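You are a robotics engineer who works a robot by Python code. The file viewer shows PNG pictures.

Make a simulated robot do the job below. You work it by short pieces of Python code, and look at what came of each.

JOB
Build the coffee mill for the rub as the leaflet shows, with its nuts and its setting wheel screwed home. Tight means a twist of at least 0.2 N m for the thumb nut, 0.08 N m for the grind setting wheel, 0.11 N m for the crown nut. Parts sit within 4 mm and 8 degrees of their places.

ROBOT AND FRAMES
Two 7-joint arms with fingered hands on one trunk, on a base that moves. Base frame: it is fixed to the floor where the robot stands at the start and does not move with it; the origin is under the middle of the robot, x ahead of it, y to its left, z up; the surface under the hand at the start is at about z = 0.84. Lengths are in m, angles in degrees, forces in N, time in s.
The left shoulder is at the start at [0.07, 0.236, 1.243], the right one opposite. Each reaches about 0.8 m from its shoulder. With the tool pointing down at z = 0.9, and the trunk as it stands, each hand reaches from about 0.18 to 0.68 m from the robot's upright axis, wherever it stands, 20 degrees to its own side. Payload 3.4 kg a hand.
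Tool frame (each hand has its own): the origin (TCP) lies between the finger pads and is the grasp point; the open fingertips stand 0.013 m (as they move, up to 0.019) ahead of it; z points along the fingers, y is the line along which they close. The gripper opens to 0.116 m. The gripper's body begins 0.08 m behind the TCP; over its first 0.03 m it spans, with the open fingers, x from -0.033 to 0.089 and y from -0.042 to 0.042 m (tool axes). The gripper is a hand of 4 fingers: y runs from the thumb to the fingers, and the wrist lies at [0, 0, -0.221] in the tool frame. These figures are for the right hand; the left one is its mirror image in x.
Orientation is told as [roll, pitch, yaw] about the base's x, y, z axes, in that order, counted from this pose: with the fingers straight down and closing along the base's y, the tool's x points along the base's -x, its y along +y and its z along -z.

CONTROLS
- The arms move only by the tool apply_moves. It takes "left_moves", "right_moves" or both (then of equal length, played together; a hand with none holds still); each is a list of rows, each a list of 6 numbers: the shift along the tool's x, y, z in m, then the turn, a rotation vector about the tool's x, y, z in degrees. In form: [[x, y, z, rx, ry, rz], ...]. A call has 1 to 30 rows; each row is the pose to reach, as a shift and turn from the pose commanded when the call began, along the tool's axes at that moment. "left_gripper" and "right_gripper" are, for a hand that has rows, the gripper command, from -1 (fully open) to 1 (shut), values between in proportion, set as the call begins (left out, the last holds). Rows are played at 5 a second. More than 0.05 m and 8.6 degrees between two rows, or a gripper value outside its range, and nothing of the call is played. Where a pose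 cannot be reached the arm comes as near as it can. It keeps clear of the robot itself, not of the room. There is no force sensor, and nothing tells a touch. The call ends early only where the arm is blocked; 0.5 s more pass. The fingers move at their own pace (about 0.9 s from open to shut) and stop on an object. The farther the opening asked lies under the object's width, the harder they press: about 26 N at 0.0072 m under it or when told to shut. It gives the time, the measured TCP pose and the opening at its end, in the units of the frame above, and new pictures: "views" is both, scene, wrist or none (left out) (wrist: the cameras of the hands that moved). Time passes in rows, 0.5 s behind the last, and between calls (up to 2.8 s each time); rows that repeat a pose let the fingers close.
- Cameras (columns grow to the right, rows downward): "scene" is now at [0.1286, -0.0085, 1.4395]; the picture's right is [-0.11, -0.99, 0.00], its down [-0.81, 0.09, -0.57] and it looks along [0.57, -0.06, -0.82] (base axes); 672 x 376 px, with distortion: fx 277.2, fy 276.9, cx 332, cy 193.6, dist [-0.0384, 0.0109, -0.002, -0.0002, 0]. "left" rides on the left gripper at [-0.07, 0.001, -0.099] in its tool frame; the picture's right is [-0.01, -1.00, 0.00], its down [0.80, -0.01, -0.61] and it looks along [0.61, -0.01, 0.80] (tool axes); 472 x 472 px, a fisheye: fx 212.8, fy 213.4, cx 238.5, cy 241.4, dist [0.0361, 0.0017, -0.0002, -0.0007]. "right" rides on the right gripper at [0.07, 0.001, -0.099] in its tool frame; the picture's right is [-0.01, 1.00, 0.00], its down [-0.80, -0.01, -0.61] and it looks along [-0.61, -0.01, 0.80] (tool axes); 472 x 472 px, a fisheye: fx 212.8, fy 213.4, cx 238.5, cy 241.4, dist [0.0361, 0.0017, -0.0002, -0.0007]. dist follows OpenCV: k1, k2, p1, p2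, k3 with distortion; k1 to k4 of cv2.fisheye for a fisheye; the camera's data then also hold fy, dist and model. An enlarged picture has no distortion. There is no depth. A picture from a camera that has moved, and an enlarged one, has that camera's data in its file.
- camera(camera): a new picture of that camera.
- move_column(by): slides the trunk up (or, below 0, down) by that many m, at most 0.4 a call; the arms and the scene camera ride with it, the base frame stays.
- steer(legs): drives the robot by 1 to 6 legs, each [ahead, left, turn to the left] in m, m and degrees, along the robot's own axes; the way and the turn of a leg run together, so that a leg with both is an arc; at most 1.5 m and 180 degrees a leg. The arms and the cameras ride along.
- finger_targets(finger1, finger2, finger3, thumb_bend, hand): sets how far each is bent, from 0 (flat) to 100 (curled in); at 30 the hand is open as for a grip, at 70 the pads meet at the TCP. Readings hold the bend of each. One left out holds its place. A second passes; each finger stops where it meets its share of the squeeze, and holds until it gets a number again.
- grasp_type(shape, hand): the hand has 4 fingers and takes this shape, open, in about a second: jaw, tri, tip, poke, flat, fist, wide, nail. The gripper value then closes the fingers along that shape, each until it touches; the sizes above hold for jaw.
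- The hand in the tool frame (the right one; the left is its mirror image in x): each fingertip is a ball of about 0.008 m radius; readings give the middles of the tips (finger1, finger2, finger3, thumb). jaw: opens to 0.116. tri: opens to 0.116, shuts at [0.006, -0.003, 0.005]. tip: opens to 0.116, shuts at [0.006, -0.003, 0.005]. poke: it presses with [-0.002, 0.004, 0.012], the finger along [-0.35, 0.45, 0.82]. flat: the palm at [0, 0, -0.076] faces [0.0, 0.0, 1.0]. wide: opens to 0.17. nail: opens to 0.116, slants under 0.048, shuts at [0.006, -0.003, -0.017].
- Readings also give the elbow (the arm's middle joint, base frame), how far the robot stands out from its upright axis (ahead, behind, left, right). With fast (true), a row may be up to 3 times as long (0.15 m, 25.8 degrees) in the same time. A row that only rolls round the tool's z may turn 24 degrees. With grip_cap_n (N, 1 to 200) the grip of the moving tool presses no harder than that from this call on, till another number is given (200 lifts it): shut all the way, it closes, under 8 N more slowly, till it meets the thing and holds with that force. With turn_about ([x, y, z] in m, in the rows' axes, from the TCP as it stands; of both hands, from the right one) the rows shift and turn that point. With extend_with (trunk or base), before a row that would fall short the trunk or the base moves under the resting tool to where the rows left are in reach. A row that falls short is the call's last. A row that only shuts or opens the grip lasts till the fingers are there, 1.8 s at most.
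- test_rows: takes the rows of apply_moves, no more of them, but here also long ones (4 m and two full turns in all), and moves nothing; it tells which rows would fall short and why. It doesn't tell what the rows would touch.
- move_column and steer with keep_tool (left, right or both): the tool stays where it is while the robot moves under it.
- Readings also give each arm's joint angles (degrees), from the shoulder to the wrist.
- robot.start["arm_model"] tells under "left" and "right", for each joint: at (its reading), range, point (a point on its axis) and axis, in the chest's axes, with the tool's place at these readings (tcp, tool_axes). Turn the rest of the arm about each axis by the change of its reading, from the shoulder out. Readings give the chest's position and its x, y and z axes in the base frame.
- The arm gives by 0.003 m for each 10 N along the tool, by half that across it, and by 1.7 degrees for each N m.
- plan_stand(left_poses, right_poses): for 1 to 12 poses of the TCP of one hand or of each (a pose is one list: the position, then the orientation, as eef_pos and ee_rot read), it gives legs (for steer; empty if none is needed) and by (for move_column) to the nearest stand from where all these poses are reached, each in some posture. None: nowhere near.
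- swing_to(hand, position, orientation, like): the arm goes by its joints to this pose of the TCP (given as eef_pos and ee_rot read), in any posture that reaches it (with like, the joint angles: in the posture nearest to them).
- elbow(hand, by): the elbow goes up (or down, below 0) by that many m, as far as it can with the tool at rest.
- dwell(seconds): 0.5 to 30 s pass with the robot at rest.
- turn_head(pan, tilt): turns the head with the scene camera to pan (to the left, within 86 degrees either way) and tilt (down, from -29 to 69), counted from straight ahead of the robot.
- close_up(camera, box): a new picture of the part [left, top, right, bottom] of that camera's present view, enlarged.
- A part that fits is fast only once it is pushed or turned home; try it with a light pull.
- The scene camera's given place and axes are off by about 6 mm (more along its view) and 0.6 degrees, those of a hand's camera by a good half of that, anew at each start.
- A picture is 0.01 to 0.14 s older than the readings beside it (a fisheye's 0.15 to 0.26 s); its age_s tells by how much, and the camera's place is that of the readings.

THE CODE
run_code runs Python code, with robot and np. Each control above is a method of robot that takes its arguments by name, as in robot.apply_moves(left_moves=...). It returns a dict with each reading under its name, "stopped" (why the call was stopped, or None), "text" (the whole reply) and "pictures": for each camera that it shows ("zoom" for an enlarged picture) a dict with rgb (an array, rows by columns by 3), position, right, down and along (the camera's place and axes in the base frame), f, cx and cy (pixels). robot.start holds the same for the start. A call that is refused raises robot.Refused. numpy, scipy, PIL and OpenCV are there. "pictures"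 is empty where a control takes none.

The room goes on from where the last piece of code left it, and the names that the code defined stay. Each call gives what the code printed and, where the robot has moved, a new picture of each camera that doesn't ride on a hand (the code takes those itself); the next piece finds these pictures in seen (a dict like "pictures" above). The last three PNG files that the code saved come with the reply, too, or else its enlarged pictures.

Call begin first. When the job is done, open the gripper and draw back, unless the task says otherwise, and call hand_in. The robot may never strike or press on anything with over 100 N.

Request:
begin()

```text
The code runs in /workdir/runs/start0.
t: 0.0
left_eef_pos: [0.4541, 0.1487, 1.1909]
left_ee_rot: [0.0, 0.0, 0.0]
left_grip_width: 0.116
left_shape: jaw
left_bend: [30.0, 30.0, 30.0, 30.0]
left_fingertips: [[-0.0193, 0.0658, 0.0056], [0.0186, 0.0657, 0.0054], [0.0184, -0.0668, 0.0054], [-0.0188, -0.0659, 0.0044]]
left_joint angles: [109.6, 39.7, -84.6, 97.2, -72.3, 105.5, -29.3]
left_elbow: [0.2819, 0.3877, 1.3241]
right_eef_pos: [0.3521, -0.2139, 1.114]
right_ee_rot: [0.1, 0.0, 0.0]
right_grip_width: 0.1158
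right_shape: jaw
right_bend: [30.0, 30.0, 30.0, 30.0]
right_fingertips: [[0.0181, 0.0666, 0.0053], [-0.0191, 0.066, 0.0048], [-0.0191, -0.0656, 0.0057], [0.0187, -0.0652, 0.005]]
right_joint angles: [-15.3, 133.9, 28.7, 130.6, -52.1, 68.9, 140.7]
right_elbow: [0.1479, -0.4217, 1.4251]
trunk travel left (down, up): [-0.75, 0.19]
robot x, y, heading: [-0.0031, -0.0001, -0.1]
stands out: [0.549, 0.263, 0.455, 0.498]
chest position: [0.004, -0.001, 1.2435]
chest axes: [[1.0, 0.0, -0.0024], [0.0, 1.0, 0.0002], [0.0024, -0.0002, 1.0]]
head pan, tilt: [-6.2, 54.8]
at 0 s; pictures: scene
```

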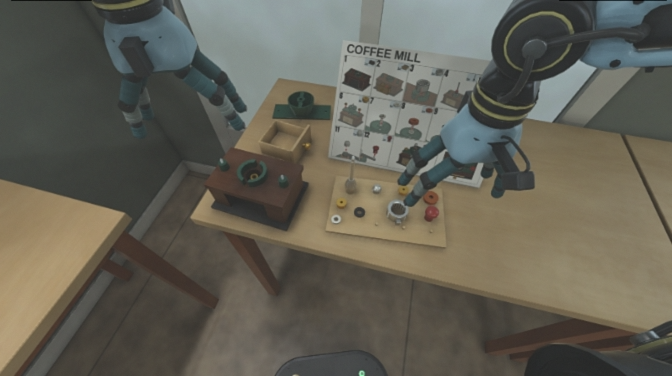

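```python
print(robot.start.keys())
print(robot.start["arm_model"])
r=robot.close_up(camera="scene", box=[320,30,500,190])
print(r['text'])
r=robot.close_up(camera="scene", box=[190,80,340,240])
r=robot.close_up(camera="scene", box=[320,160,460,255])
```

```text
dict_keys(['stopped', 'text', 't', 'left_eef_pos', 'left_ee_rot', 'left_grip_width', 'left_shape', 'left_bend', 'left_fingertips', 'left_joint angles', 'left_elbow', 'right_eef_pos', 'right_ee_rot', 'right_grip_width', 'right_shape', 'right_bend', 'right_fingertips', 'right_joint angles', 'right_elbow', 'trunk travel left (down, up)', 'robot x, y, heading', 'stands out', 'chest position', 'chest axes', 'head pan, tilt', 'pictures', 'arm_model'])
{'left': {'at': [109.62, 39.72, -84.58, 97.19, -72.29, 105.48, -29.32], 'range': [[-66.0, 170.0], [-23.0, 147.0], [-147.0, 147.0], [2.0, 144.0], [-164.0, 164.0], [-115.0, 115.0], [-172.0, 172.0]], 'point': [[0.067, 0.1695, 0.0002], [0.067, 0.2364, 0.0002], [0.1264, 0.2888, 0.0215], [0.2813, 0.3892, 0.08], [0.3497, 0.3231, 0.1146], [0.4471, 0.1498, 0.1701], [0.4473, 0.1498, 0.1151]], 'axis': [[0.0, -1.0, 0.0002], [-0.338, 0.0002, 0.9412], [-0.7239, -0.6391, -0.2598], [0.3933, -0.0729, -0.9165], [-0.4717, 0.8397, -0.2692], [0.8715, 0.4905, 0.003], [-0.0037, 0.0006, 1.0]], 'slides': [False, False, False, False, False, False, False], 'tcp': [0.4479, 0.1497, -0.0513], 'tool_axes': [[-1.0, -0.0008, -0.0037], [-0.0008, 1.0, -0.0006], [0.0037, -0.0006, -1.0]]}, 'right': {'at': [-15.31, 133.93, 28.73, 130.64, -52.06, 68.9, 140.68], 'range': [[-66.0, 170.0], [-23.0, 147.0], [-147.0, 147.0], [2.0, 144.0], [-164.0, 164.0], [-115.0, 115.0], [-172.0, 172.0]], 'point': [[0.067, -0.1689, 0.0003], [0.067, -0.2358, 0.0003], [0.0819, -0.2949, 0.0553], [0.1436, -0.4232, 0.1865], [0.2226, -0.3625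, 0.1684], [0.3449, -0.2135, 0.0947], [0.3451, -0.2134, 0.0397]], 'axis': [[0.0, -1.0, 0.0002], [-0.9651, 0.0001, 0.2617], [0.1816, -0.72, 0.6698], [-0.2987, 0.6086, 0.7351], [0.5927, 0.722, -0.3569], [-0.7736, 0.6337, -0.0026], [0.0041, 0.0008, -1.0]], 'slides': [False, False, False, False, False, False, False], 'tcp': [0.3458, -0.2133, -0.1267], 'tool_axes': [[-1.0, 0.0, -0.0041], [0.0, 1.0, 0.0008], [0.0041, 0.0008, -1.0]]}}
2.31 times; it has an f, cx and cy of its own
at 0 s; pictures: 002_zoom.png, 003_zoom.png, 004_zoom.png
```

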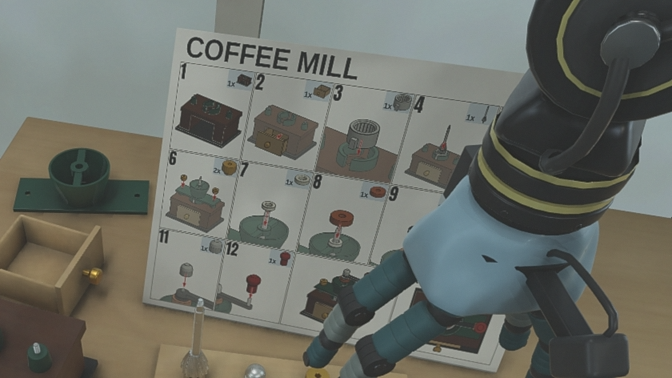

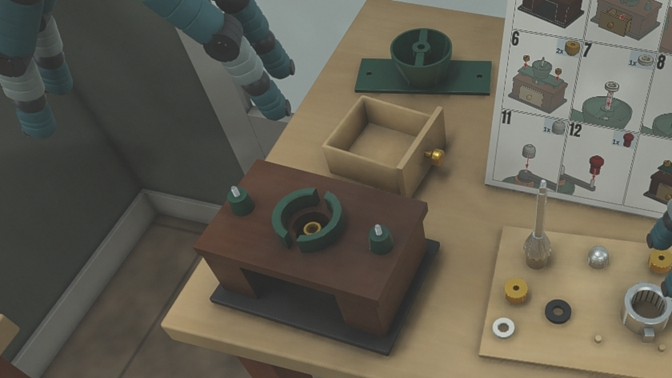

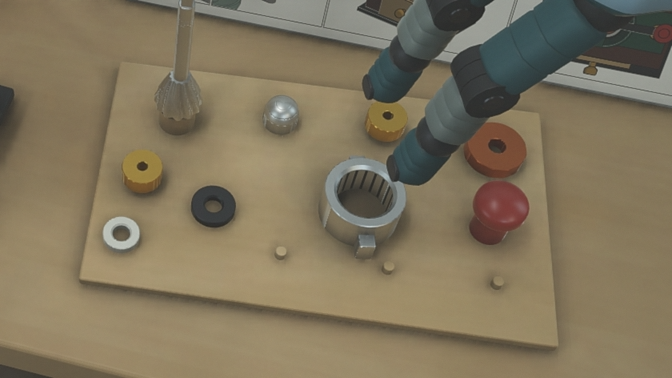

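```python
import numpy as np, cv2, time
from scipy.spatial.transform import Rotation as Rot
from PIL import Image, ImageDraw
R0=np.diag([-1.,1,-1])
S={'last':robot.start}
def rpy2R(rpy): return Rot.from_euler('xyz',rpy,degrees=True).as_matrix()@R0
def R2rpy(R): return Rot.from_matrix(R@R0.T).as_euler('xyz',degrees=True)
def upd(r):
    if 'left_eef_pos' in r or 'right_eef_pos' in r:
        d=dict(S['last']); d.update(r); S['last']=d
    return r
def pose(h):
    r=S['last']; return np.array(r[h+'_eef_pos']), rpy2R(r[h+'_ee_rot'])
def st(h=None):
    r=S['last']
    for hh in ([h] if h else ['left','right']):
        print(hh,r[hh+'_eef_pos'],r[hh+'_ee_rot'],'w',r[hh+'_grip_width'],r[hh+'_shape'],'bend',r[hh+'_bend'],'J',r[hh+'_joint angles'])
    print('t',r['t'],'stopped',r.get('stopped'), 'chest',r['chest position'],'base',r['robot x, y, heading'])
CMD={h:pose(h) for h in ['left','right']}
def rows_to(h,p,R,step=0.04,astep=7.5,start=None):
    p0,Rc=start if start is not None else CMD[h]
    d=Rc.T@(np.array(p)-p0); rv=Rot.from_matrix(Rc.T@R).as_rotvec(degrees=True)
    n=int(max(1,np.ceil(np.linalg.norm(d)/step),np.ceil(np.linalg.norm(rv)/astep)))
    return [list(map(float,np.r_[d*k/n,rv*k/n])) for k in range(1,n+1)]
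r=robot.apply_moves(right_moves=rows_to('right',[0.33,-0.42,1.12],rpy2R([0,0,0])),views='scene')
print(r['text']); upd(r)
robot.close_up(camera="scene", box=[320,30,510,200])
```

```text
t: 2.4
left_eef_pos: [0.4536, 0.1476, 1.1891]
left_ee_rot: [0.0, 0.0, 0.0]
left_grip_width: 0.116
left_shape: jaw
left_bend: [30.0, 30.0, 30.0, 30.0]
left_fingertips: [[-0.0193, 0.0658, 0.0056], [0.0186, 0.0657, 0.0054], [0.0184, -0.0668, 0.0054], [-0.0188, -0.0659, 0.0044]]
left_joint angles: [109.7, 39.6, -84.5, 96.9, -72.2, 105.6, -29.4]
left_elbow: [0.2864, 0.386, 1.3212]
right_eef_pos: [0.3277, -0.4226, 1.1208]
right_ee_rot: [0.1, 0.1, 0.0]
right_grip_width: 0.1158
right_shape: jaw
right_bend: [30.0, 30.0, 30.0, 30.0]
right_fingertips: [[0.0181, 0.0666, 0.0053], [-0.0191, 0.066, 0.0048], [-0.0191, -0.0656, 0.0057], [0.0187, -0.0652, 0.005]]
right_joint angles: [33.4, 117.4, -26.8, 121.8, -65.7, 86.1, 107.0]
right_elbow: [0.0288, -0.4835, 1.3507]
right joints allow a turn about the tool's z of: [80.0, -280.0]
trunk travel left (down, up): [-0.75, 0.19]
robot x, y, heading: [-0.0031, -0.0001, -0.1]
stands out: [0.549, 0.263, 0.453, 0.557]
chest position: [0.0006, -0.0012, 1.2419]
chest axes: [[1.0, -0.0001, -0.002], [0.0001, 1.0, 0.0009], [0.002, -0.0009, 1.0]]
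head pan, tilt: [-6.2, 54.8]
at 2 s; pictures: scene, 006_zoom.png
```

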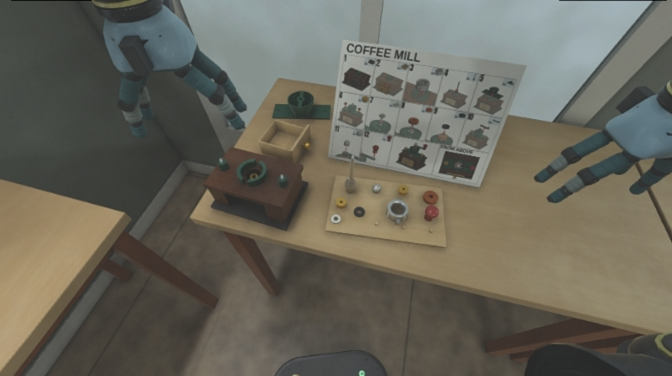

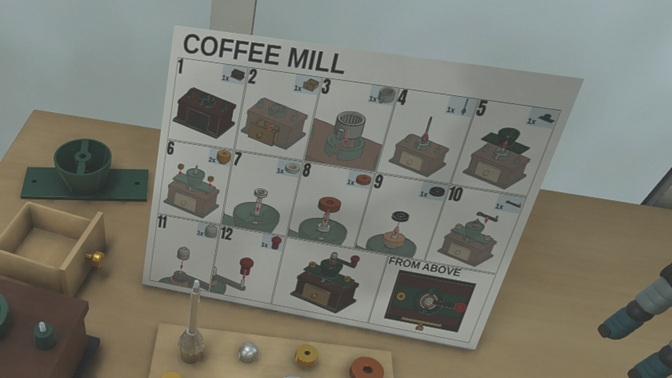

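```python
def zoom(cam,box,name=None):
    r=robot.close_up(camera=cam,box=[int(b) for b in box]); p=r['pictures']['zoom']
    if name: Image.fromarray(p['rgb']).save(name)
    return p
a=zoom('scene',[335,50,447,113]); b=zoom('scene',[330,92,442,155]); c=zoom('scene',[420,60,532,123])
print(a['rgb'].shape, a.keys())
```

```text
(378, 672, 3) dict_keys(['position', 'right', 'down', 'along', 'f', 'cx', 'cy', 'age_s', 'rgb'])
at 2 s; pictures: 008_zoom.png, 009_zoom.png, 010_zoom.png
```

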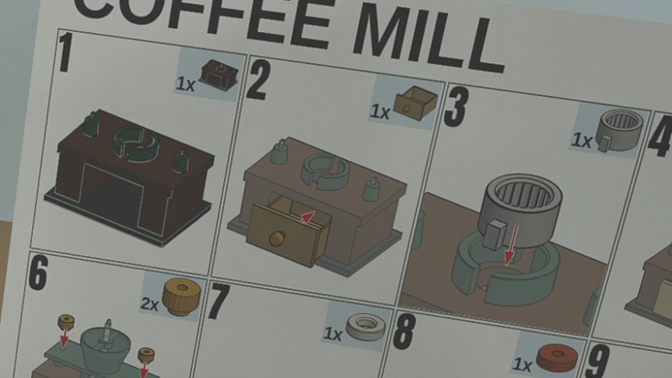

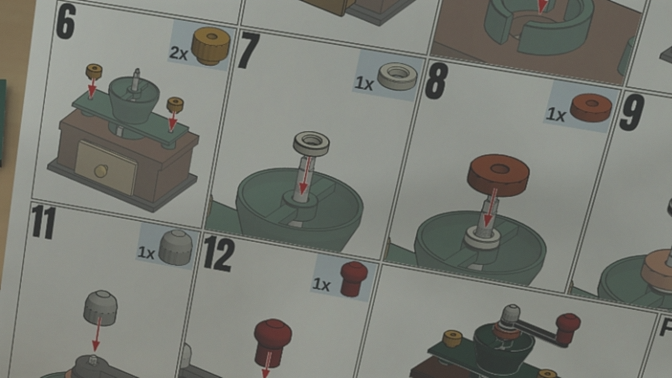

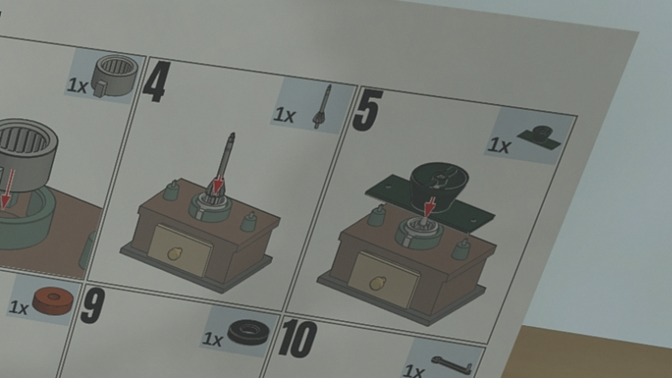

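```python
a=zoom('scene',[405,95,517,158]); b=zoom('scene',[385,128,497,191]); c=zoom('scene',[320,115,432,178])
```

```text
at 2 s; pictures: 011_zoom.png, 012_zoom.png, 013_zoom.png
```

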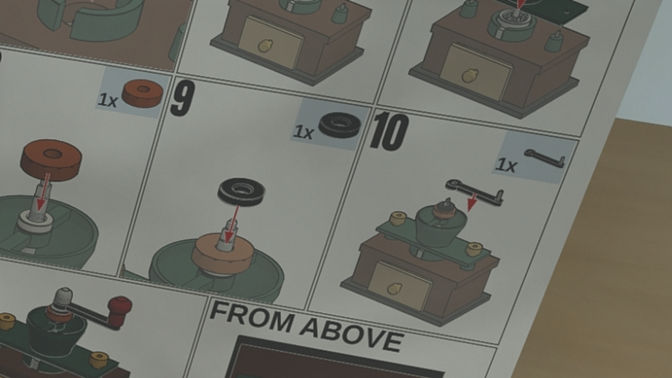

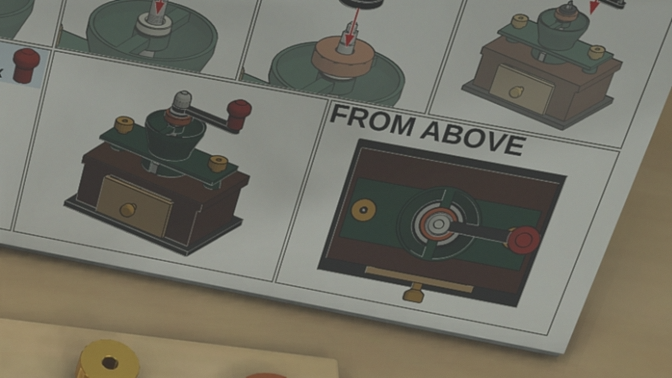

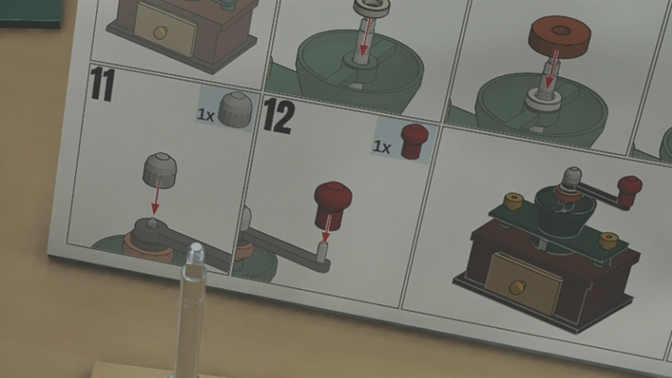

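```python
ims=[]
for pan,tilt,n in [(55,40,'a'),(-55,40,'b'),(0,20,'c')]:
    r=upd(robot.turn_head(pan=pan,tilt=tilt)); Image.fromarray(r['pictures']['scene']['rgb']).save(f'look_{n}.png')
r=upd(robot.turn_head(pan=0,tilt=55))
print(r['pictures']['scene'].keys())
```

```text
dict_keys(['position', 'right', 'down', 'along', 'f', 'cx', 'cy', 'fy', 'dist', 'model', 'age_s', 'rgb'])
at 9 s; pictures: scene, look_a.png, look_b.png, look_c.png
```

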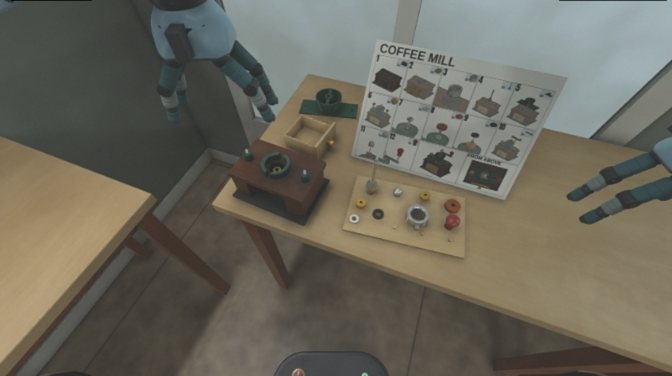

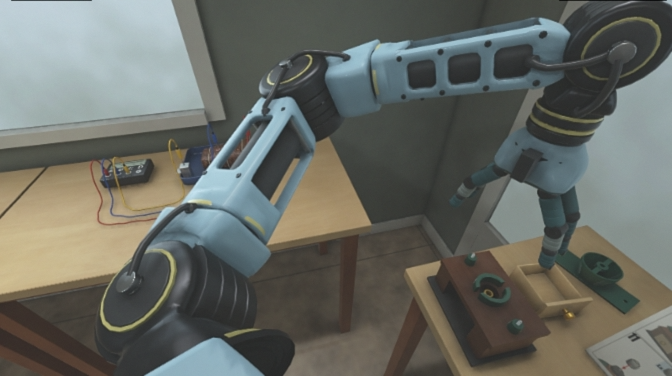

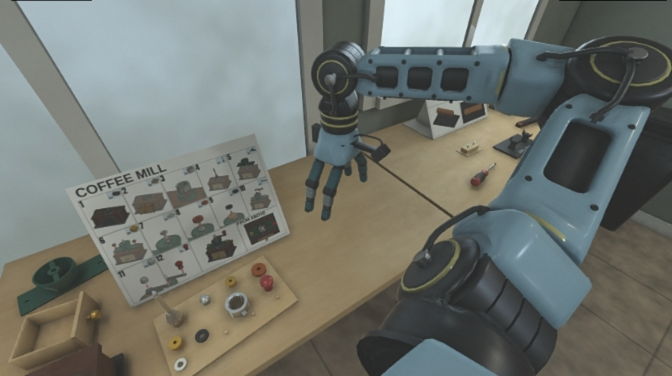

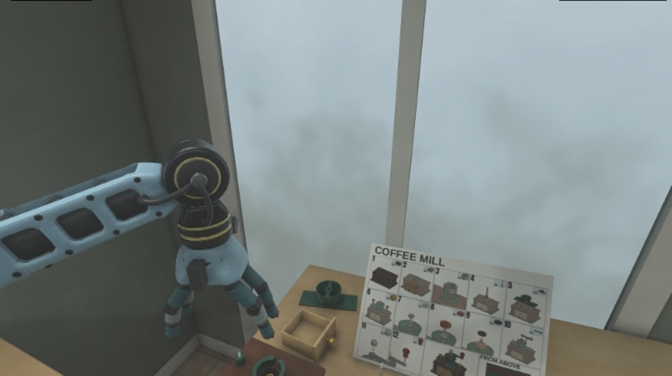

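```python
def K_of(p): return np.array([[p['f'],0,p['cx']],[0,p.get('fy',p['f']),p['cy']],[0,0,1.]])
def Rc_of(p): return np.array([p['right'],p['down'],p['along']]).T
def ray(p,uv):
    uv=np.array(uv,float).reshape(-1,1,2); K=K_of(p)
    if 'dist' in p and p['dist'] is not None and len(p['dist']):
        if 'fish' in str(p.get('model','')): n=cv2.fisheye.undistortPoints(uv,K,np.array(p['dist'],float))
        else: n=cv2.undistortPoints(uv,K,np.array(p['dist'],float))
    else: n=cv2.undistortPoints(uv,K,None)
    n=n.reshape(-1,2); d=np.c_[n,np.ones(len(n))]@Rc_of(p).T
    d/=np.linalg.norm(d,axis=1)[:,None]
    return np.array(p['position'],float),(d[0] if len(d)==1 else d)
def atz(p,uv,z):
    o,d=ray(p,uv); d=np.atleast_2d(d); P=o+d*((z-o[2])/d[:,2])[:,None]
    return P[0] if len(P)==1 else P
def proj(p,P):
    P=np.atleast_2d(np.array(P,float)); c=(P-np.array(p['position']))@Rc_of(p); K=K_of(p)
    if 'dist' in p and p['dist'] is not None and len(p['dist']):
        if 'fish' in str(p.get('model','')): uv,_=cv2.fisheye.projectPoints(c.reshape(-1,1,3),np.zeros(3),np.zeros(3),K,np.array(p['dist'],float))
        else: uv,_=cv2.projectPoints(c.reshape(-1,1,3),np.zeros(3),np.zeros(3),K,np.array(p['dist'],float))
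    else: uv,_=cv2.projectPoints(c.reshape(-1,1,3),np.zeros(3),np.zeros(3),K,None)
    uv=uv.reshape(-1,2); return uv[0] if len(uv)==1 else uv
def tri(obs):
    A=np.zeros((3,3));b=np.zeros(3);L=[]
    for p,uv in obs:
        o,d=ray(p,uv); M=np.eye(3)-np.outer(d,d); A+=M;b+=M@o;L.append((o,M))
    X=np.linalg.solve(A,b); return X,[round(float(np.linalg.norm(M@(X-o)))*1000,2) for o,M in L]
def cam(c,name=None):
    r=robot.camera(camera=c); p=r['pictures'][c]
    if name: Image.fromarray(p['rgb']).save(name)
    return p
np.set_printoptions(precision=4,suppress=True,linewidth=160)
s=cam('scene'); print(s['model'],s['position'])
for n,uv in dict(trayFL=(343,231),trayFR=(464,257),trayBL=(357,177),trayBR=(466,198),tableFL=(214,206),tableBL=(311,74),baseFL=(232,195),baseFR=(304,222),leafL=(352,157),leafR=(507,199),drawer=(310,140),bridge=(329,107)).items():
    print(n,atz(s,uv,0.84))
l=cam('left','l.png'); r_=cam('right','r.png'); print(l['model'])
```

```text
radial [ 0.1282 -0.0012  1.4379]
trayFL [ 0.434  -0.0271  0.84  ]
trayFR [ 0.3664 -0.3025  0.84  ]
trayBL [ 0.5991 -0.0691  0.84  ]
trayBR [ 0.5291 -0.3515  0.84  ]
tableFL [0.5047 0.302  0.84  ]
tableBL [1.0943 0.0788 0.84  ]
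baseFL [0.539  0.2624 0.84  ]
baseFR [0.4587 0.0681 0.84  ]
leafL [ 0.6727 -0.0585  0.84  ]
leafR [ 0.5255 -0.4601  0.84  ]
drawer [0.7421 0.0662 0.84  ]
bridge [0.8987 0.0095 0.84  ]
fisheye
at 9 s; pictures: l.png, r.png
```

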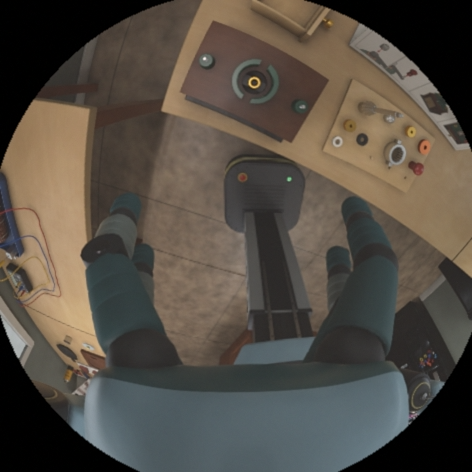

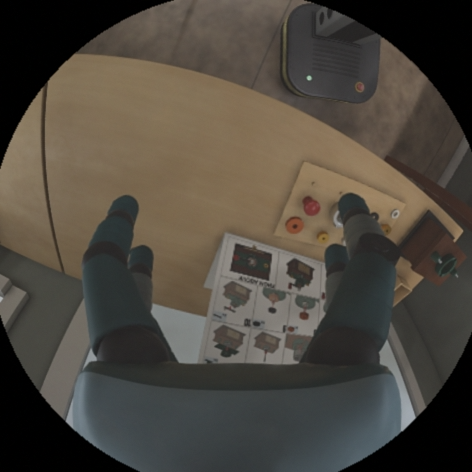

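```python
def mv(h,p=None,R=None,g=None,step=0.04,astep=7.5,views=None,hold=0,**kw):
    p0,Rc=CMD[h]
    p=p0 if p is None else np.array(p,float)
    R=Rc if R is None else (rpy2R(R) if np.ndim(R)==1 else R)
    while True:
        rows=rows_to(h,p,R,step,astep)
        part=len(rows)>30
        rows=rows[:30]
        if not part: rows=(rows+[rows[-1]]*hold)[:30]
        a={h+'_moves':rows}
        if g is not None: a[h+'_gripper']=float(g)
        if views: a['views']=views
        r=upd(robot.apply_moves(**a,**kw))
        p0,Rc=CMD[h]; l=np.array(rows[-1])
        CMD[h]=(p0+Rc@l[:3],Rc@Rot.from_rotvec(l[3:],degrees=True).as_matrix())
        if r['stopped']:
            print('STOPPED',r['stopped']); CMD[h]=pose(h); return r
        if not part: break
    e=np.linalg.norm(pose(h)[0]-CMD[h][0])
    if e>0.006: print('pos err',h,pose(h)[0]-CMD[h][0]); print(r['text'][:300])
    return r
CMD['right']=(np.array([0.33,-0.42,1.12]),rpy2R([0,0,0]))
r=upd(robot.turn_head(pan=-70,tilt=30)); Image.fromarray(r['pictures']['scene']['rgb']).save('look_a.png')
zoom('scene',[280,100,520,235],'look_b.png')
r=upd(robot.turn_head(pan=85,tilt=30)); Image.fromarray(r['pictures']['scene']['rgb']).save('look_c.png')
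r=upd(robot.turn_head(pan=0,tilt=55))
```

```text
at 16 s; pictures: scene, look_a.png, look_b.png, look_c.png
```

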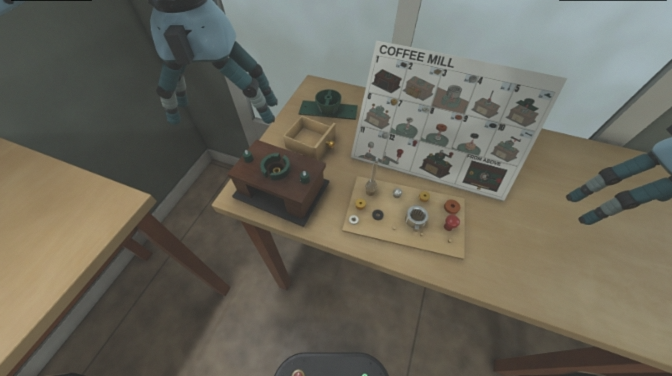

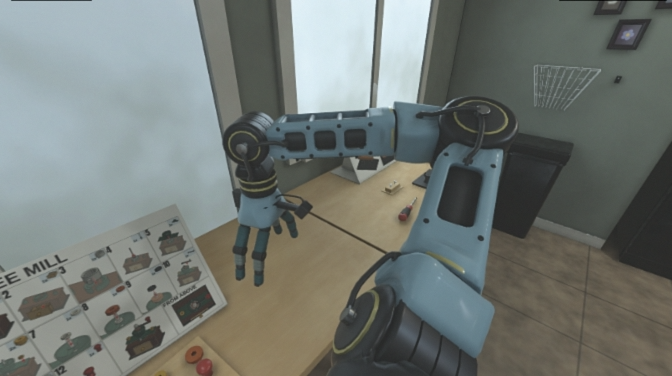

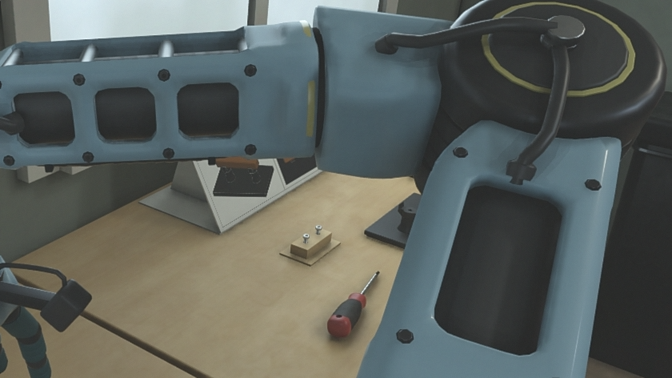

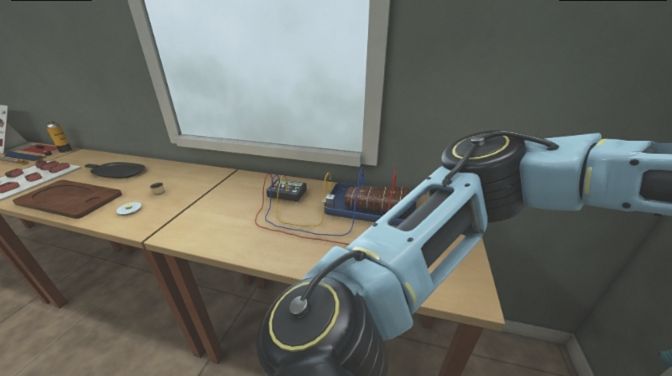

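```python
r=mv('right',[0.40,-0.42,1.27]); st('right')
r=mv('right',[0.62,-0.50,1.27],[0,-20,0]); st('right')
p=cam('right','r.png')
```

```text
right [0.3992, -0.4175, 1.272] [0.1, 0.2, 0.1] w 0.1158 jaw bend [30.0, 30.0, 30.0, 30.0] J [-1.9, 127.6, 17.3, 89.7, -51.4, 102.0, 100.4]
t 17.6 stopped None chest [0.0025, 0.0, 1.2413] base [-0.0031, -0.0001, -0.1]
pos err right [-0.0124  0.0041  0.0028]
t: 19.9
left_eef_pos: [0.4535, 0.148, 1.1891]
left_ee_rot: [0.0, 0.0, 0.0]
left_grip_width: 0.116
left_shape: jaw
left_bend: [30.0, 30.0, 30.0, 30.0]
left_fingertips: [[-0.0193, 0.0658, 0.0056], [0.0186, 0.0657, 0.0054], [0.0184, -0.0668, 0.0054], [-0.0188, -0.0659, 0.0044]]
left_joint angles: [109.
right [0.6076, -0.4959, 1.2728] [-0.1, -19.2, 0.3] w 0.1158 jaw bend [30.0, 30.0, 30.0, 30.0] J [-57.1, 147.6, 50.5, 14.2, -56.4, 93.6, 68.7]
t 19.9 stopped None chest [0.0035, -0.0006, 1.243] base [-0.0031, -0.0001, -0.1]
at 20 s; pictures: scene, r.png
```

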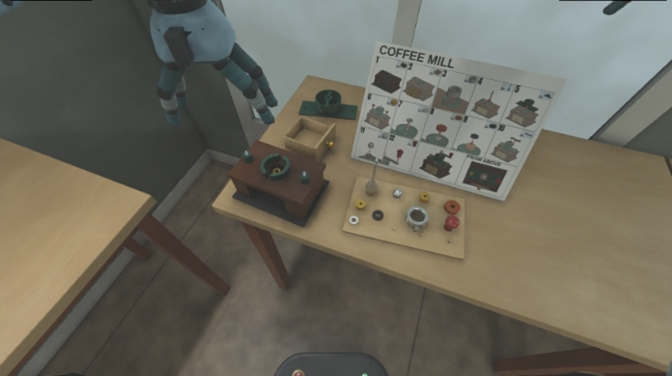

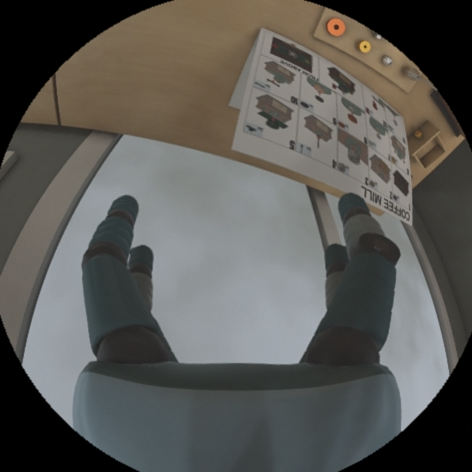

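```python
CMD['right']=pose('right')
r=mv('right',[0.52,-0.62,1.2],[0,0,30]); st('right')
r=mv('right',[0.56,-0.64,0.98],[0,0,70]); st('right')
p=cam('right','r.png')
```

```text
pos err right [0.0784 0.1134 0.0669]
t: 20.9
left_eef_pos: [0.4537, 0.148, 1.189]
left_ee_rot: [0.0, 0.0, 0.0]
left_grip_width: 0.116
left_shape: jaw
left_bend: [30.0, 30.0, 30.0, 30.0]
left_fingertips: [[-0.0193, 0.0658, 0.0056], [0.0186, 0.0657, 0.0054], [0.0184, -0.0668, 0.0054], [-0.0188, -0.0659, 0.0044]]
left_joint angles: [109.8
right [0.5984, -0.5066, 1.2669] [-0.8, -18.1, 2.7] w 0.1158 jaw bend [30.0, 30.0, 30.0, 30.0] J [-58.0, 147.4, 50.8, 11.7, -56.7, 95.2, 64.0]
t 20.9 stopped None chest [0.0045, -0.0008, 1.2413] base [-0.0031, -0.0001, -0.1]
pos err right [0.0528 0.1303 0.2538]
t: 22.1
left_eef_pos: [0.4536, 0.1479, 1.1891]
left_ee_rot: [0.0, 0.0, 0.0]
left_grip_width: 0.116
left_shape: jaw
left_bend: [30.0, 30.0, 30.0, 30.0]
left_fingertips: [[-0.0193, 0.0658, 0.0056], [0.0186, 0.0657, 0.0054], [0.0184, -0.0668, 0.0054], [-0.0188, -0.0659, 0.0044]]
left_joint angles: [109
right [0.6128, -0.5097, 1.2338] [-3.0, -18.3, 9.4] w 0.1158 jaw bend [30.0, 30.0, 30.0, 30.0] J [-62.0, 147.0, 51.3, 11.7, -55.7, 91.3, 57.3]
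t 22.1 stopped None chest [0.0043, 0.0001, 1.2405] base [-0.0031, -0.0001, -0.1]
at 22 s; pictures: scene, r.png
```

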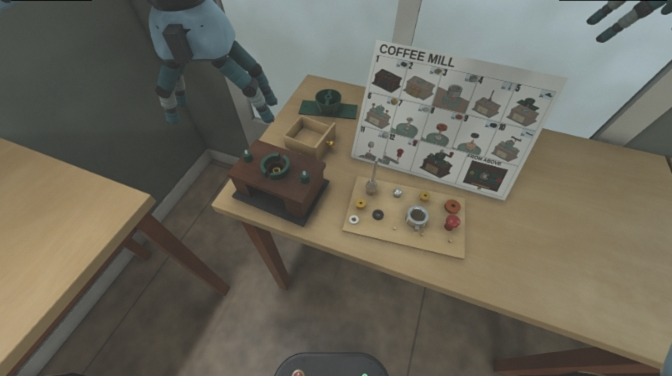

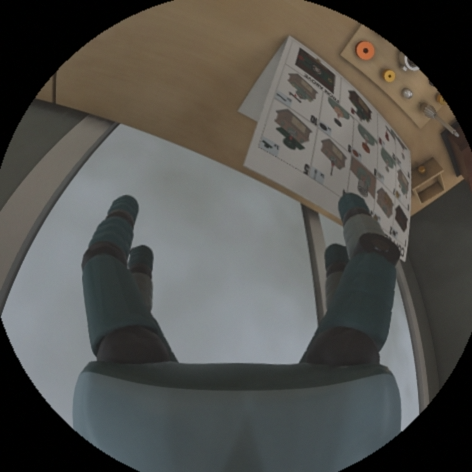

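```python
print(r['text'])
print([k for k in r.keys()])
CMD['right']=pose('right')
t=robot.test_rows(right_moves=rows_to('right',[0.42,-0.5,1.2],rpy2R([0,0,0]))); print(t['text'])
```

```text
t: 22.1
left_eef_pos: [0.4536, 0.1479, 1.1891]
left_ee_rot: [0.0, 0.0, 0.0]
left_grip_width: 0.116
left_shape: jaw
left_bend: [30.0, 30.0, 30.0, 30.0]
left_fingertips: [[-0.0193, 0.0658, 0.0056], [0.0186, 0.0657, 0.0054], [0.0184, -0.0668, 0.0054], [-0.0188, -0.0659, 0.0044]]
left_joint angles: [109.9, 39.6, -84.4, 97.1, -72.0, 105.8, -29.2]
left_elbow: [0.284, 0.3881, 1.3228]
right_eef_pos: [0.6128, -0.5097, 1.2338]
right_ee_rot: [-3.0, -18.3, 9.4]
right_grip_width: 0.1158
right_shape: jaw
right_bend: [30.0, 30.0, 30.0, 30.0]
right_fingertips: [[0.0181, 0.0666, 0.0053], [-0.0191, 0.066, 0.0048], [-0.0191, -0.0656, 0.0057], [0.0187, -0.0652, 0.005]]
right_joint angles: [-62.0, 147.0, 51.3, 11.7, -55.7, 91.3, 57.3]
right_elbow: [0.2901, -0.3658, 1.3402]
right hand out of reach, approached as far as the arm can: row 2 (row 2: joint 2 at its end (1 is at the shoulder); short by 0.037 m and 7.0 degrees)
right joints allow a turn about the tool's z of: [110.0, -230.0]
trunk travel left (down, up): [-0.748, 0.192]
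robot x, y, heading: [-0.0031, -0.0001, -0.1]
stands out: [0.652, 0.263, 0.454, 0.59]
chest position: [0.0043, 0.0001, 1.2405]
chest axes: [[1.0, 0.0, -0.0031], [0.0, 1.0, 0.0006], [0.0031, -0.0006, 1.0]]
head pan, tilt: [-0.1, 54.9]
['stopped', 'text', 't', 'left_eef_pos', 'left_ee_rot', 'left_grip_width', 'left_shape', 'left_bend', 'left_fingertips', 'left_joint angles', 'left_elbow', 'right_eef_pos', 'right_ee_rot', 'right_grip_width', 'right_shape', 'right_bend', 'right_fingertips', 'right_joint angles', 'right_elbow', 'right hand out of reach, approached as far as the arm can', "right joints allow a turn about the tool's z of", 'trunk travel left (down, up)', 'robot x, y, heading', 'stands out', 'chest position', 'chest axes', 'head pan, tilt', 'pictures']
every row is in reach
right fingertips at the last pose, as now bent (base frame): [[0.399, -0.436, 1.192], [0.437, -0.436, 1.192], [0.437, -0.568, 1.193], [0.399, -0.568, 1.193]]
at 22 s; pictures: scene
```

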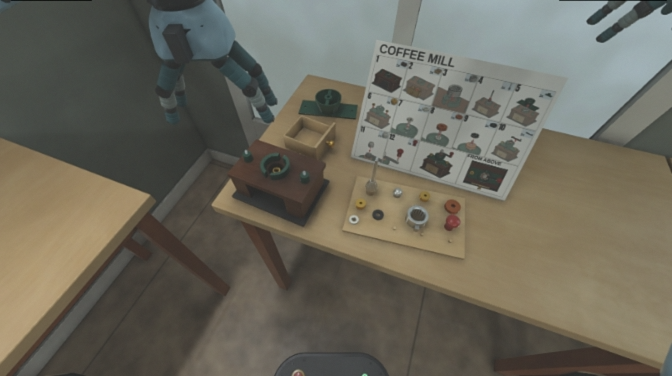

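```python
STD=('t','left_eef','left_ee_','left_grip','left_shape','left_bend','left_fingertips','left_joint','left_elbow','right_eef','right_ee_','right_grip','right_shape','right_bend','right_fingertips','right_joint','right_elbow','trunk travel','robot x','stands out','chest','head pan','stopped','text','pictures','arm_model')
def extra(r): return {k:v for k,v in r.items() if k!='t' and not any(k.startswith(s) for s in STD[1:])}
def short(r): return any('out of reach' in k or 'short' in k for k in r.keys())
def mv(h,p=None,R=None,g=None,step=0.04,astep=7.5,views=None,hold=0,**kw):
    p0,Rc=CMD[h]
    p=p0 if p is None else np.array(p,float)
    R=Rc if R is None else (rpy2R(R) if np.ndim(R)==1 else R)
    while True:
        rows=rows_to(h,p,R,step,astep)
        part=len(rows)>30
        rows=rows[:30]
        if not part: rows=(rows+[rows[-1]]*hold)[:30]
        a={h+'_moves':rows}
        if g is not None: a[h+'_gripper']=float(g)
        if views: a['views']=views
        r=upd(robot.apply_moves(**a,**kw))
        p0,Rc=CMD[h]; l=np.array(rows[-1])
        CMD[h]=(p0+Rc@l[:3],Rc@Rot.from_rotvec(l[3:],degrees=True).as_matrix())
        if r['stopped'] or short(r):
            print('STOPPED/SHORT',r['stopped'],extra(r)); CMD[h]=pose(h); raise RuntimeError('move short')
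        if not part: break
    e=np.linalg.norm(pose(h)[0]-CMD[h][0])
    if e>0.006: print('pos err',h,pose(h)[0]-CMD[h][0],extra(r))
    return r
def tst(h,p,R):
    R=rpy2R(R) if np.ndim(R)==1 else R
    t=robot.test_rows(**{h+'_moves':rows_to(h,p,R,0.05,8.5)[:30]}); print(t['text']); return t
mv('right',[0.42,-0.5,1.2],[0,0,0]); st('right')
tst('right',[0.48,-0.62,0.98],[0,0,60])
```

```text
pos err right [-0.0024 -0.0046 -0.0042] {"right joints allow a turn about the tool's z of": [80.0, -260.0]}
right [0.4176, -0.5046, 1.1958] [-0.1, -0.3, 0.3] w 0.1158 jaw bend [30.0, 30.0, 30.0, 30.0] J [-21.2, 106.3, 38.5, 83.4, -76.3, 107.1, 93.5]
t 23.8 stopped None chest [0.0025, -0.0018, 1.2416] base [-0.0031, -0.0001, -0.1]
every row is in reach
right fingertips at the last pose, as now bent (base frame): [[0.412, -0.606, 0.973], [0.431, -0.573, 0.973], [0.545, -0.638, 0.973], [0.526, -0.671, 0.973]]
at 24 s; pictures: scene
```

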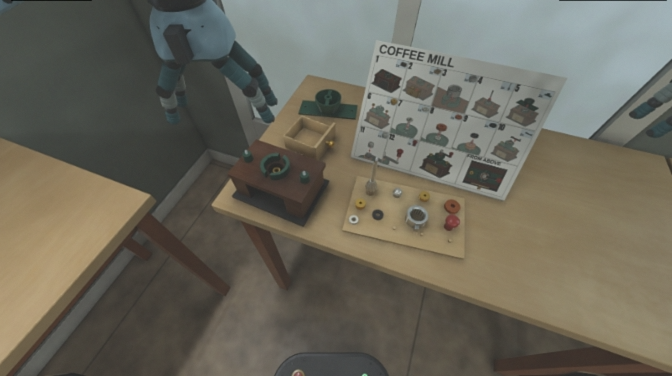

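```python
CMD['right']=pose('right')
mv('right',[0.42,-0.62,1.12],[0,0,30])
mv('right',[0.49,-0.63,0.96],[0,0,60]); st('right')
p=cam('right','r.png')
```

```text
STOPPED/SHORT None {'right hand out of reach, approached as far as the arm can': 'row 5 (row 5: joint 1 at its end (1 is at the shoulder); short by 0.028 m and 5.0 degrees)', "right joints allow a turn about the tool's z of": [180.0, -170.0]}
Traceback (most recent call last):
  File "code12", line 4, in <module>
    mv('right',[0.49,-0.63,0.96],[0,0,60]); st('right')
    ~~^^^^^^^^^^^^^^^^^^^^^^^^^^^^^^^^^^^^
  File "code11", line 21, in mv
    print('STOPPED/SHORT',r['stopped'],extra(r)); CMD[h]=pose(h); raise RuntimeError('move short')
                                                                  ^^^^^^^^^^^^^^^^^^^^^^^^^^^^^^^^
RuntimeError: move short
at 28 s; pictures: scene
```

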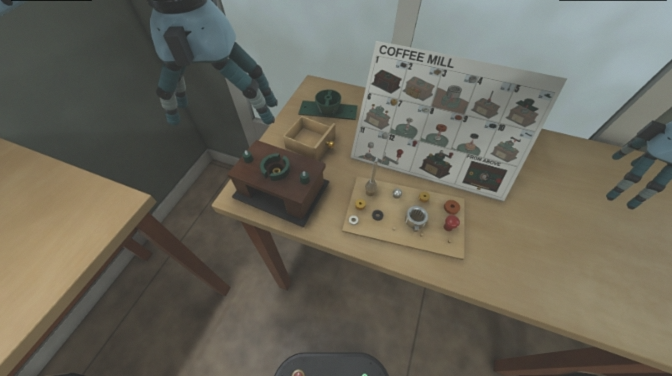

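```python
st('right'); print(S['last']['right_elbow'])
p=cam('right','r.png')
```

```text
right [0.479, -0.6269, 0.9894] [0.4, 0.1, 54.8] w 0.1158 jaw bend [30.0, 30.0, 30.0, 30.0] J [-65.9, 131.9, 1.7, 38.2, -20.8, 70.0, -2.3]
t 27.9 stopped None chest [0.0036, -0.0005, 1.2426] base [-0.0031, -0.0001, -0.1]
[0.2486, -0.4404, 1.2923]
at 28 s; pictures: r.png
```

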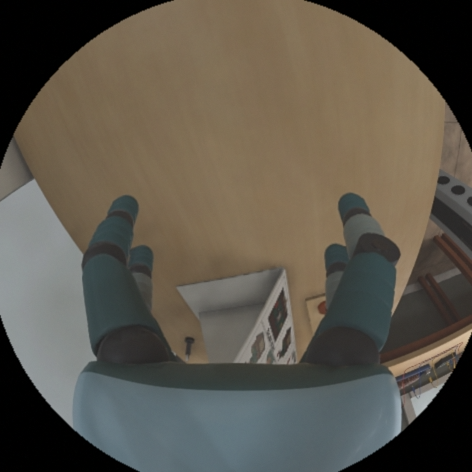

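```python
z=zoom('right',[150,290,250,390],'z.png')
print(atz(p,(189,340),0.845),atz(p,(188,355),0.845))
for uv in [(177,287),(286,268),(205,345)]: print(uv,atz(p,uv,0.84))
pA=p; zA=z
```

```text
[ 0.8248 -0.3576  0.845 ] [ 0.9008 -0.2887  0.845 ]
(177, 287) [ 0.6983 -0.5134  0.84  ]
(286, 268) [ 0.5157 -0.4418  0.84  ]
(205, 345) [ 0.8164 -0.3078  0.84  ]
at 28 s; pictures: z.png
```

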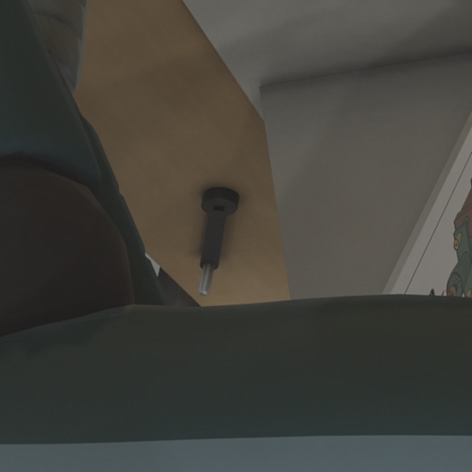

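```python
mv('right',[0.38,-0.58,1.05],[0,0,30])
mv('right',[0.33,-0.40,1.08],[0,0,0]); st('right')
def shape(h,s): return upd(robot.grasp_type(shape=s,hand=h))
def grip(h,g,n=1,**kw):
    return upd(robot.apply_moves(**{h+'_moves':[[0]*6]*n,h+'_gripper':float(g)},**kw))
TAB={}
for s_ in ['tri','tip','nail','jaw']:
    shape('right',s_)
    for g in [-1,-0.5,0,0.3,0.6,0.8,1]:
        r=grip('right',g,2); TAB[(s_,g)]=r
        print(s_,g,r['right_grip_width'],r['right_bend'],r['right_fingertips'])
        if g==0.6: cam('right',f'sh_{s_}.png') if s_!='jaw' else None
grip('right',-1)
```

```text
pos err right [-0.0049 -0.0004 -0.0038] {"right joints allow a turn about the tool's z of": [70.0, -280.0]}
right [0.3251, -0.4004, 1.0762] [-0.2, -0.2, 0.2] w 0.1158 jaw bend [30.0, 30.0, 30.0, 30.0] J [14.8, 135.3, -25.1, 128.2, -55.6, 61.7, 103.1]
t 31.8 stopped None chest [0.0027, -0.0005, 1.2396] base [-0.0031, -0.0001, -0.1]
tri -1 0.1158 [30.0, 30.0, 30.0, 30.0] [[0.0181, 0.0666, 0.0053], [-0.0191, 0.066, 0.0048], [-0.0191, -0.0656, 0.0057], [0.0187, -0.0652, 0.005]]
tri -0.5 0.086 [41.0, 41.0, 41.0, 40.0] [[0.0189, 0.0503, 0.0054], [-0.0187, 0.0508, 0.0058], [-0.0192, -0.0497, 0.0048], [0.0185, -0.0511, 0.0049]]
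tri 0 0.0576 [50.0, 50.0, 50.0, 50.0] [[0.019, 0.0377, 0.0053], [-0.0187, 0.0373, 0.0051], [-0.0185, -0.0374, 0.0047], [0.0185, -0.0381, 0.0051]]
tri 0.3 0.0391 [56.0, 56.0, 56.0, 57.0] [[0.0189, 0.0277, 0.0045], [-0.0195, 0.028, 0.0047], [-0.0192, -0.0276, 0.0051], [0.019, -0.0278, 0.0054]]
tri 0.6 0.0227 [63.0, 63.0, 63.0, 62.0] [[0.0196, 0.0186, 0.0032], [-0.019, 0.018, 0.0042], [-0.019, -0.0178, 0.0035], [0.0182, -0.0189, 0.0047]]
tri 0.8 0.0116 [67.0, 67.0, 67.0, 66.0] [[0.0193, 0.0124, 0.0038], [-0.019, 0.0117, 0.0036], [-0.0196, -0.0121, 0.0039], [0.0187, -0.0132, 0.0045]]
tri 1 0.0001 [71.0, 72.0, 72.0, 70.0] [[0.019, 0.0057, 0.0036], [-0.0188, 0.0051, 0.0045], [-0.0194, -0.0053, 0.0041], [0.0199, -0.0029, 0.0035]]
tip -1 0.1153 [30.0, 30.0, 30.0, 30.0] [[0.0197, 0.0662, 0.0055], [-0.0184, 0.0659, 0.0046], [-0.0192, -0.0659, 0.0058], [0.0187, -0.0665, 0.0037]]
tip -0.5 0.0869 [40.0, 40.0, 40.0, 40.0] [[0.019, 0.0507, 0.0057], [-0.0193, 0.0519, 0.0044], [-0.0188, -0.052, 0.0046], [0.0191, -0.0516, 0.005]]
tip 0 0.058 [50.0, 50.0, 50.0, 50.0] [[0.0186, 0.0369, 0.0052], [-0.0196, 0.0369, 0.0047], [-0.0191, -0.0371, 0.0058], [0.0192, -0.0371, 0.0049]]
tip 0.3 0.0407 [57.0, 56.0, 56.0, 56.0] [[0.0196, 0.0283, 0.0042], [-0.0188, 0.028, 0.004], [-0.0186, -0.0277, 0.0034], [0.0193, -0.0282, 0.0041]]
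tip 0.6 0.0227 [63.0, 63.0, 63.0, 62.0] [[0.019, 0.0178, 0.0046], [-0.0193, 0.0184, 0.0043], [-0.0194, -0.0182, 0.0038], [0.0189, -0.0186, 0.0042]]
tip 0.8 0.0122 [67.0, 67.0, 67.0, 66.0] [[0.0191, 0.0134, 0.0039], [-0.0188, 0.0129, 0.0039], [-0.0191, -0.0126, 0.0043], [0.0199, -0.0128, 0.0037]]
tip 1 0.0004 [71.0, 71.0, 71.0, 71.0] [[0.0193, 0.0057, 0.0044], [-0.02, 0.0055, 0.0044], [-0.0187, -0.0046, 0.0039], [0.0193, -0.0035, 0.0026]]
nail -1 0.115 [30.0, 30.0, 30.0, 30.0] [[0.0187, 0.0654, 0.0039], [-0.0191, 0.0666, 0.0052], [-0.0185, -0.0653, 0.0051], [0.0189, -0.0661, 0.0046]]
nail -0.5 0.0862 [41.0, 41.0, 41.0, 40.0] [[0.0186, 0.0499, 0.0037], [-0.0189, 0.0506, 0.0053], [-0.0195, -0.0508, 0.0053], [0.0193, -0.0506, 0.0046]]
nail 0 0.0557 [60.0, 59.0, 59.0, 48.0] [[0.0188, 0.025, -0.0085], [-0.0194, 0.0263, -0.0098], [-0.0188, -0.0258, -0.0095], [0.0191, -0.0304, -0.0075]]
nail 0.3 0.0409 [61.0, 61.0, 61.0, 48.0] [[0.0191, 0.0263, -0.0158], [-0.0192, 0.0264, -0.0154], [-0.0187, -0.0258, -0.0159], [0.0193, -0.0272, -0.0153]]
nail 0.6 0.0242 [68.0, 68.0, 68.0, 48.0] [[0.0198, 0.0186, -0.0183], [-0.0185, 0.0191, -0.0183], [-0.0186, -0.0191, -0.0182], [0.0192, -0.0194, -0.0181]]
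nail 0.8 0.011 [72.0, 72.0, 72.0, 48.0] [[0.0187, 0.0136, -0.0181], [-0.0189, 0.0131, -0.0178], [-0.0195, -0.0131, -0.017], [0.0186, -0.0128, -0.0168]]
nail 1 0.0 [77.0, 77.0, 77.0, 57.0] [[0.0194, 0.0051, -0.0184], [-0.019, 0.0046, -0.0185], [-0.0193, -0.0052, -0.0182], [0.0188, -0.0036, -0.0183]]
jaw -1 0.115 [30.0, 30.0, 30.0, 30.0] [[0.0196, 0.0655, 0.0046], [-0.0182, 0.0665, 0.003], [-0.0191, -0.0654, 0.0051], [0.0188, -0.0661, 0.0034]]
jaw -0.5 0.087 [40.0, 40.0, 40.0, 40.0] [[0.0191, 0.0508, 0.0055], [-0.0193, 0.0508, 0.0052], [-0.0187, -0.0509, 0.0051], [0.0189, -0.0514, 0.0051]]
jaw 0 0.0575 [50.0, 51.0, 50.0, 50.0] [[0.0198, 0.0368, 0.0046], [-0.019, 0.0354, 0.0042], [-0.0189, -0.0371, 0.0051], [0.0193, -0.0367, 0.0051]]
jaw 0.3 0.0403 [57.0, 56.0, 57.0, 56.0] [[0.0192, 0.0284, 0.0053], [-0.0195, 0.0282, 0.0052], [-0.0192, -0.0264, 0.0047], [0.0196, -0.0289, 0.0046]]
jaw 0.6 0.0236 [63.0, 63.0, 63.0, 62.0] [[0.0196, 0.0193, 0.0048], [-0.0196, 0.0181, 0.0041], [-0.0194, -0.0193, 0.0036], [0.0194, -0.0197, 0.0045]]
jaw 0.8 0.0123 [69.0, 68.0, 68.0, 65.0] [[0.0192, 0.0114, 0.0031], [-0.0182, 0.0113, 0.0042], [-0.0198, -0.0115, 0.0037], [0.0181, -0.0134, 0.0041]]
jaw 1 0.0 [72.0, 72.0, 72.0, 73.0] [[0.018, 0.0037, 0.0041], [-0.0186, 0.0047, 0.0033], [-0.0187, -0.0042, 0.0044], [0.0185, -0.0051, 0.0027]]
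at 71 s; pictures: scene, sh_tri.png, sh_tip.png, sh_nail.png
```

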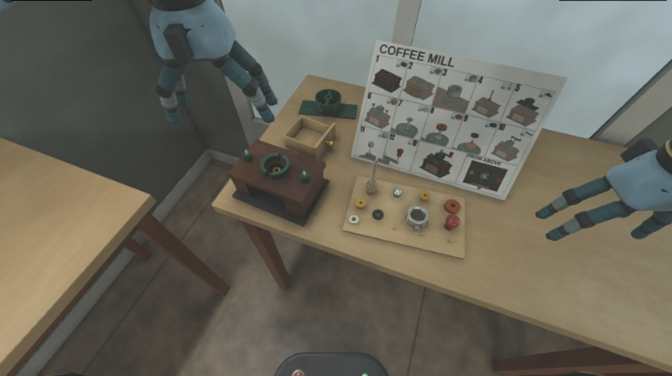

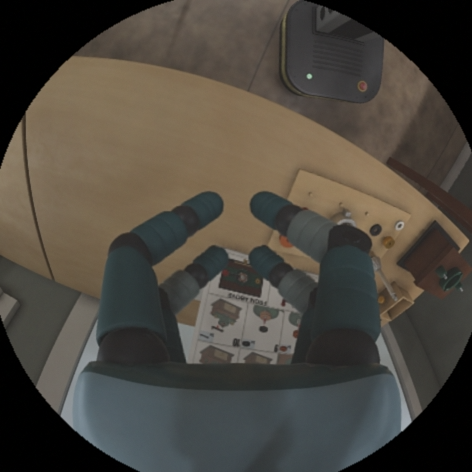

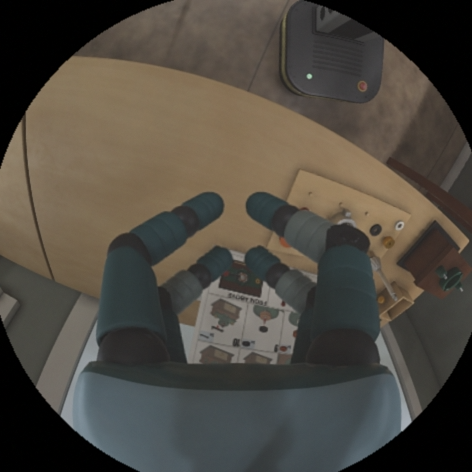

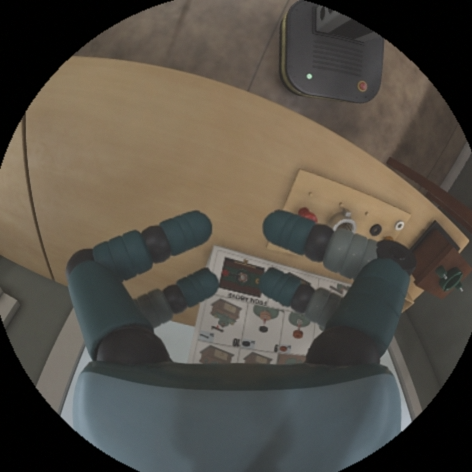

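```python
CMD['left']=pose('left')
mv('left',[0.42,0.15,1.15],[0,35,0]); st('left')
L1=cam('left','l1.png')
mv('left',[0.30,0.36,1.10],[-25,25,30]); st('left')
L2=cam('left','l2.png')
s=cam('scene')
for uv in [(214,206),(400,276),(600,340)]: print(atz(s,uv,0.84))
```

```text
left [0.4198, 0.1491, 1.1521] [0.2, 35.1, 0.0] w 0.116 jaw bend [30.0, 30.0, 30.0, 30.0] J [112.2, 28.5, -107.1, 75.9, -43.9, 113.5, -40.5]
t 72.8 stopped None chest [0.0029, -0.0005, 1.2393] base [-0.0031, -0.0001, -0.1]
pos err left [-0.0045  0.0023  0.0047] {"left joints allow a turn about the tool's z of": [140.0, -210.0]}
left [0.2955, 0.3623, 1.1047] [-25.1, 25.3, 30.0] w 0.116 jaw bend [30.0, 30.0, 30.0, 30.0] J [120.1, 106.8, -105.4, 115.5, -55.6, 104.4, -34.9]
t 75.4 stopped None chest [0.0017, -0.0, 1.2369] base [-0.0031, -0.0001, -0.1]
[0.504  0.3005 0.84  ]
[ 0.3231 -0.148   0.84  ]
[ 0.1905 -0.5238  0.84  ]
at 75 s; pictures: scene, l1.png, l2.png
```

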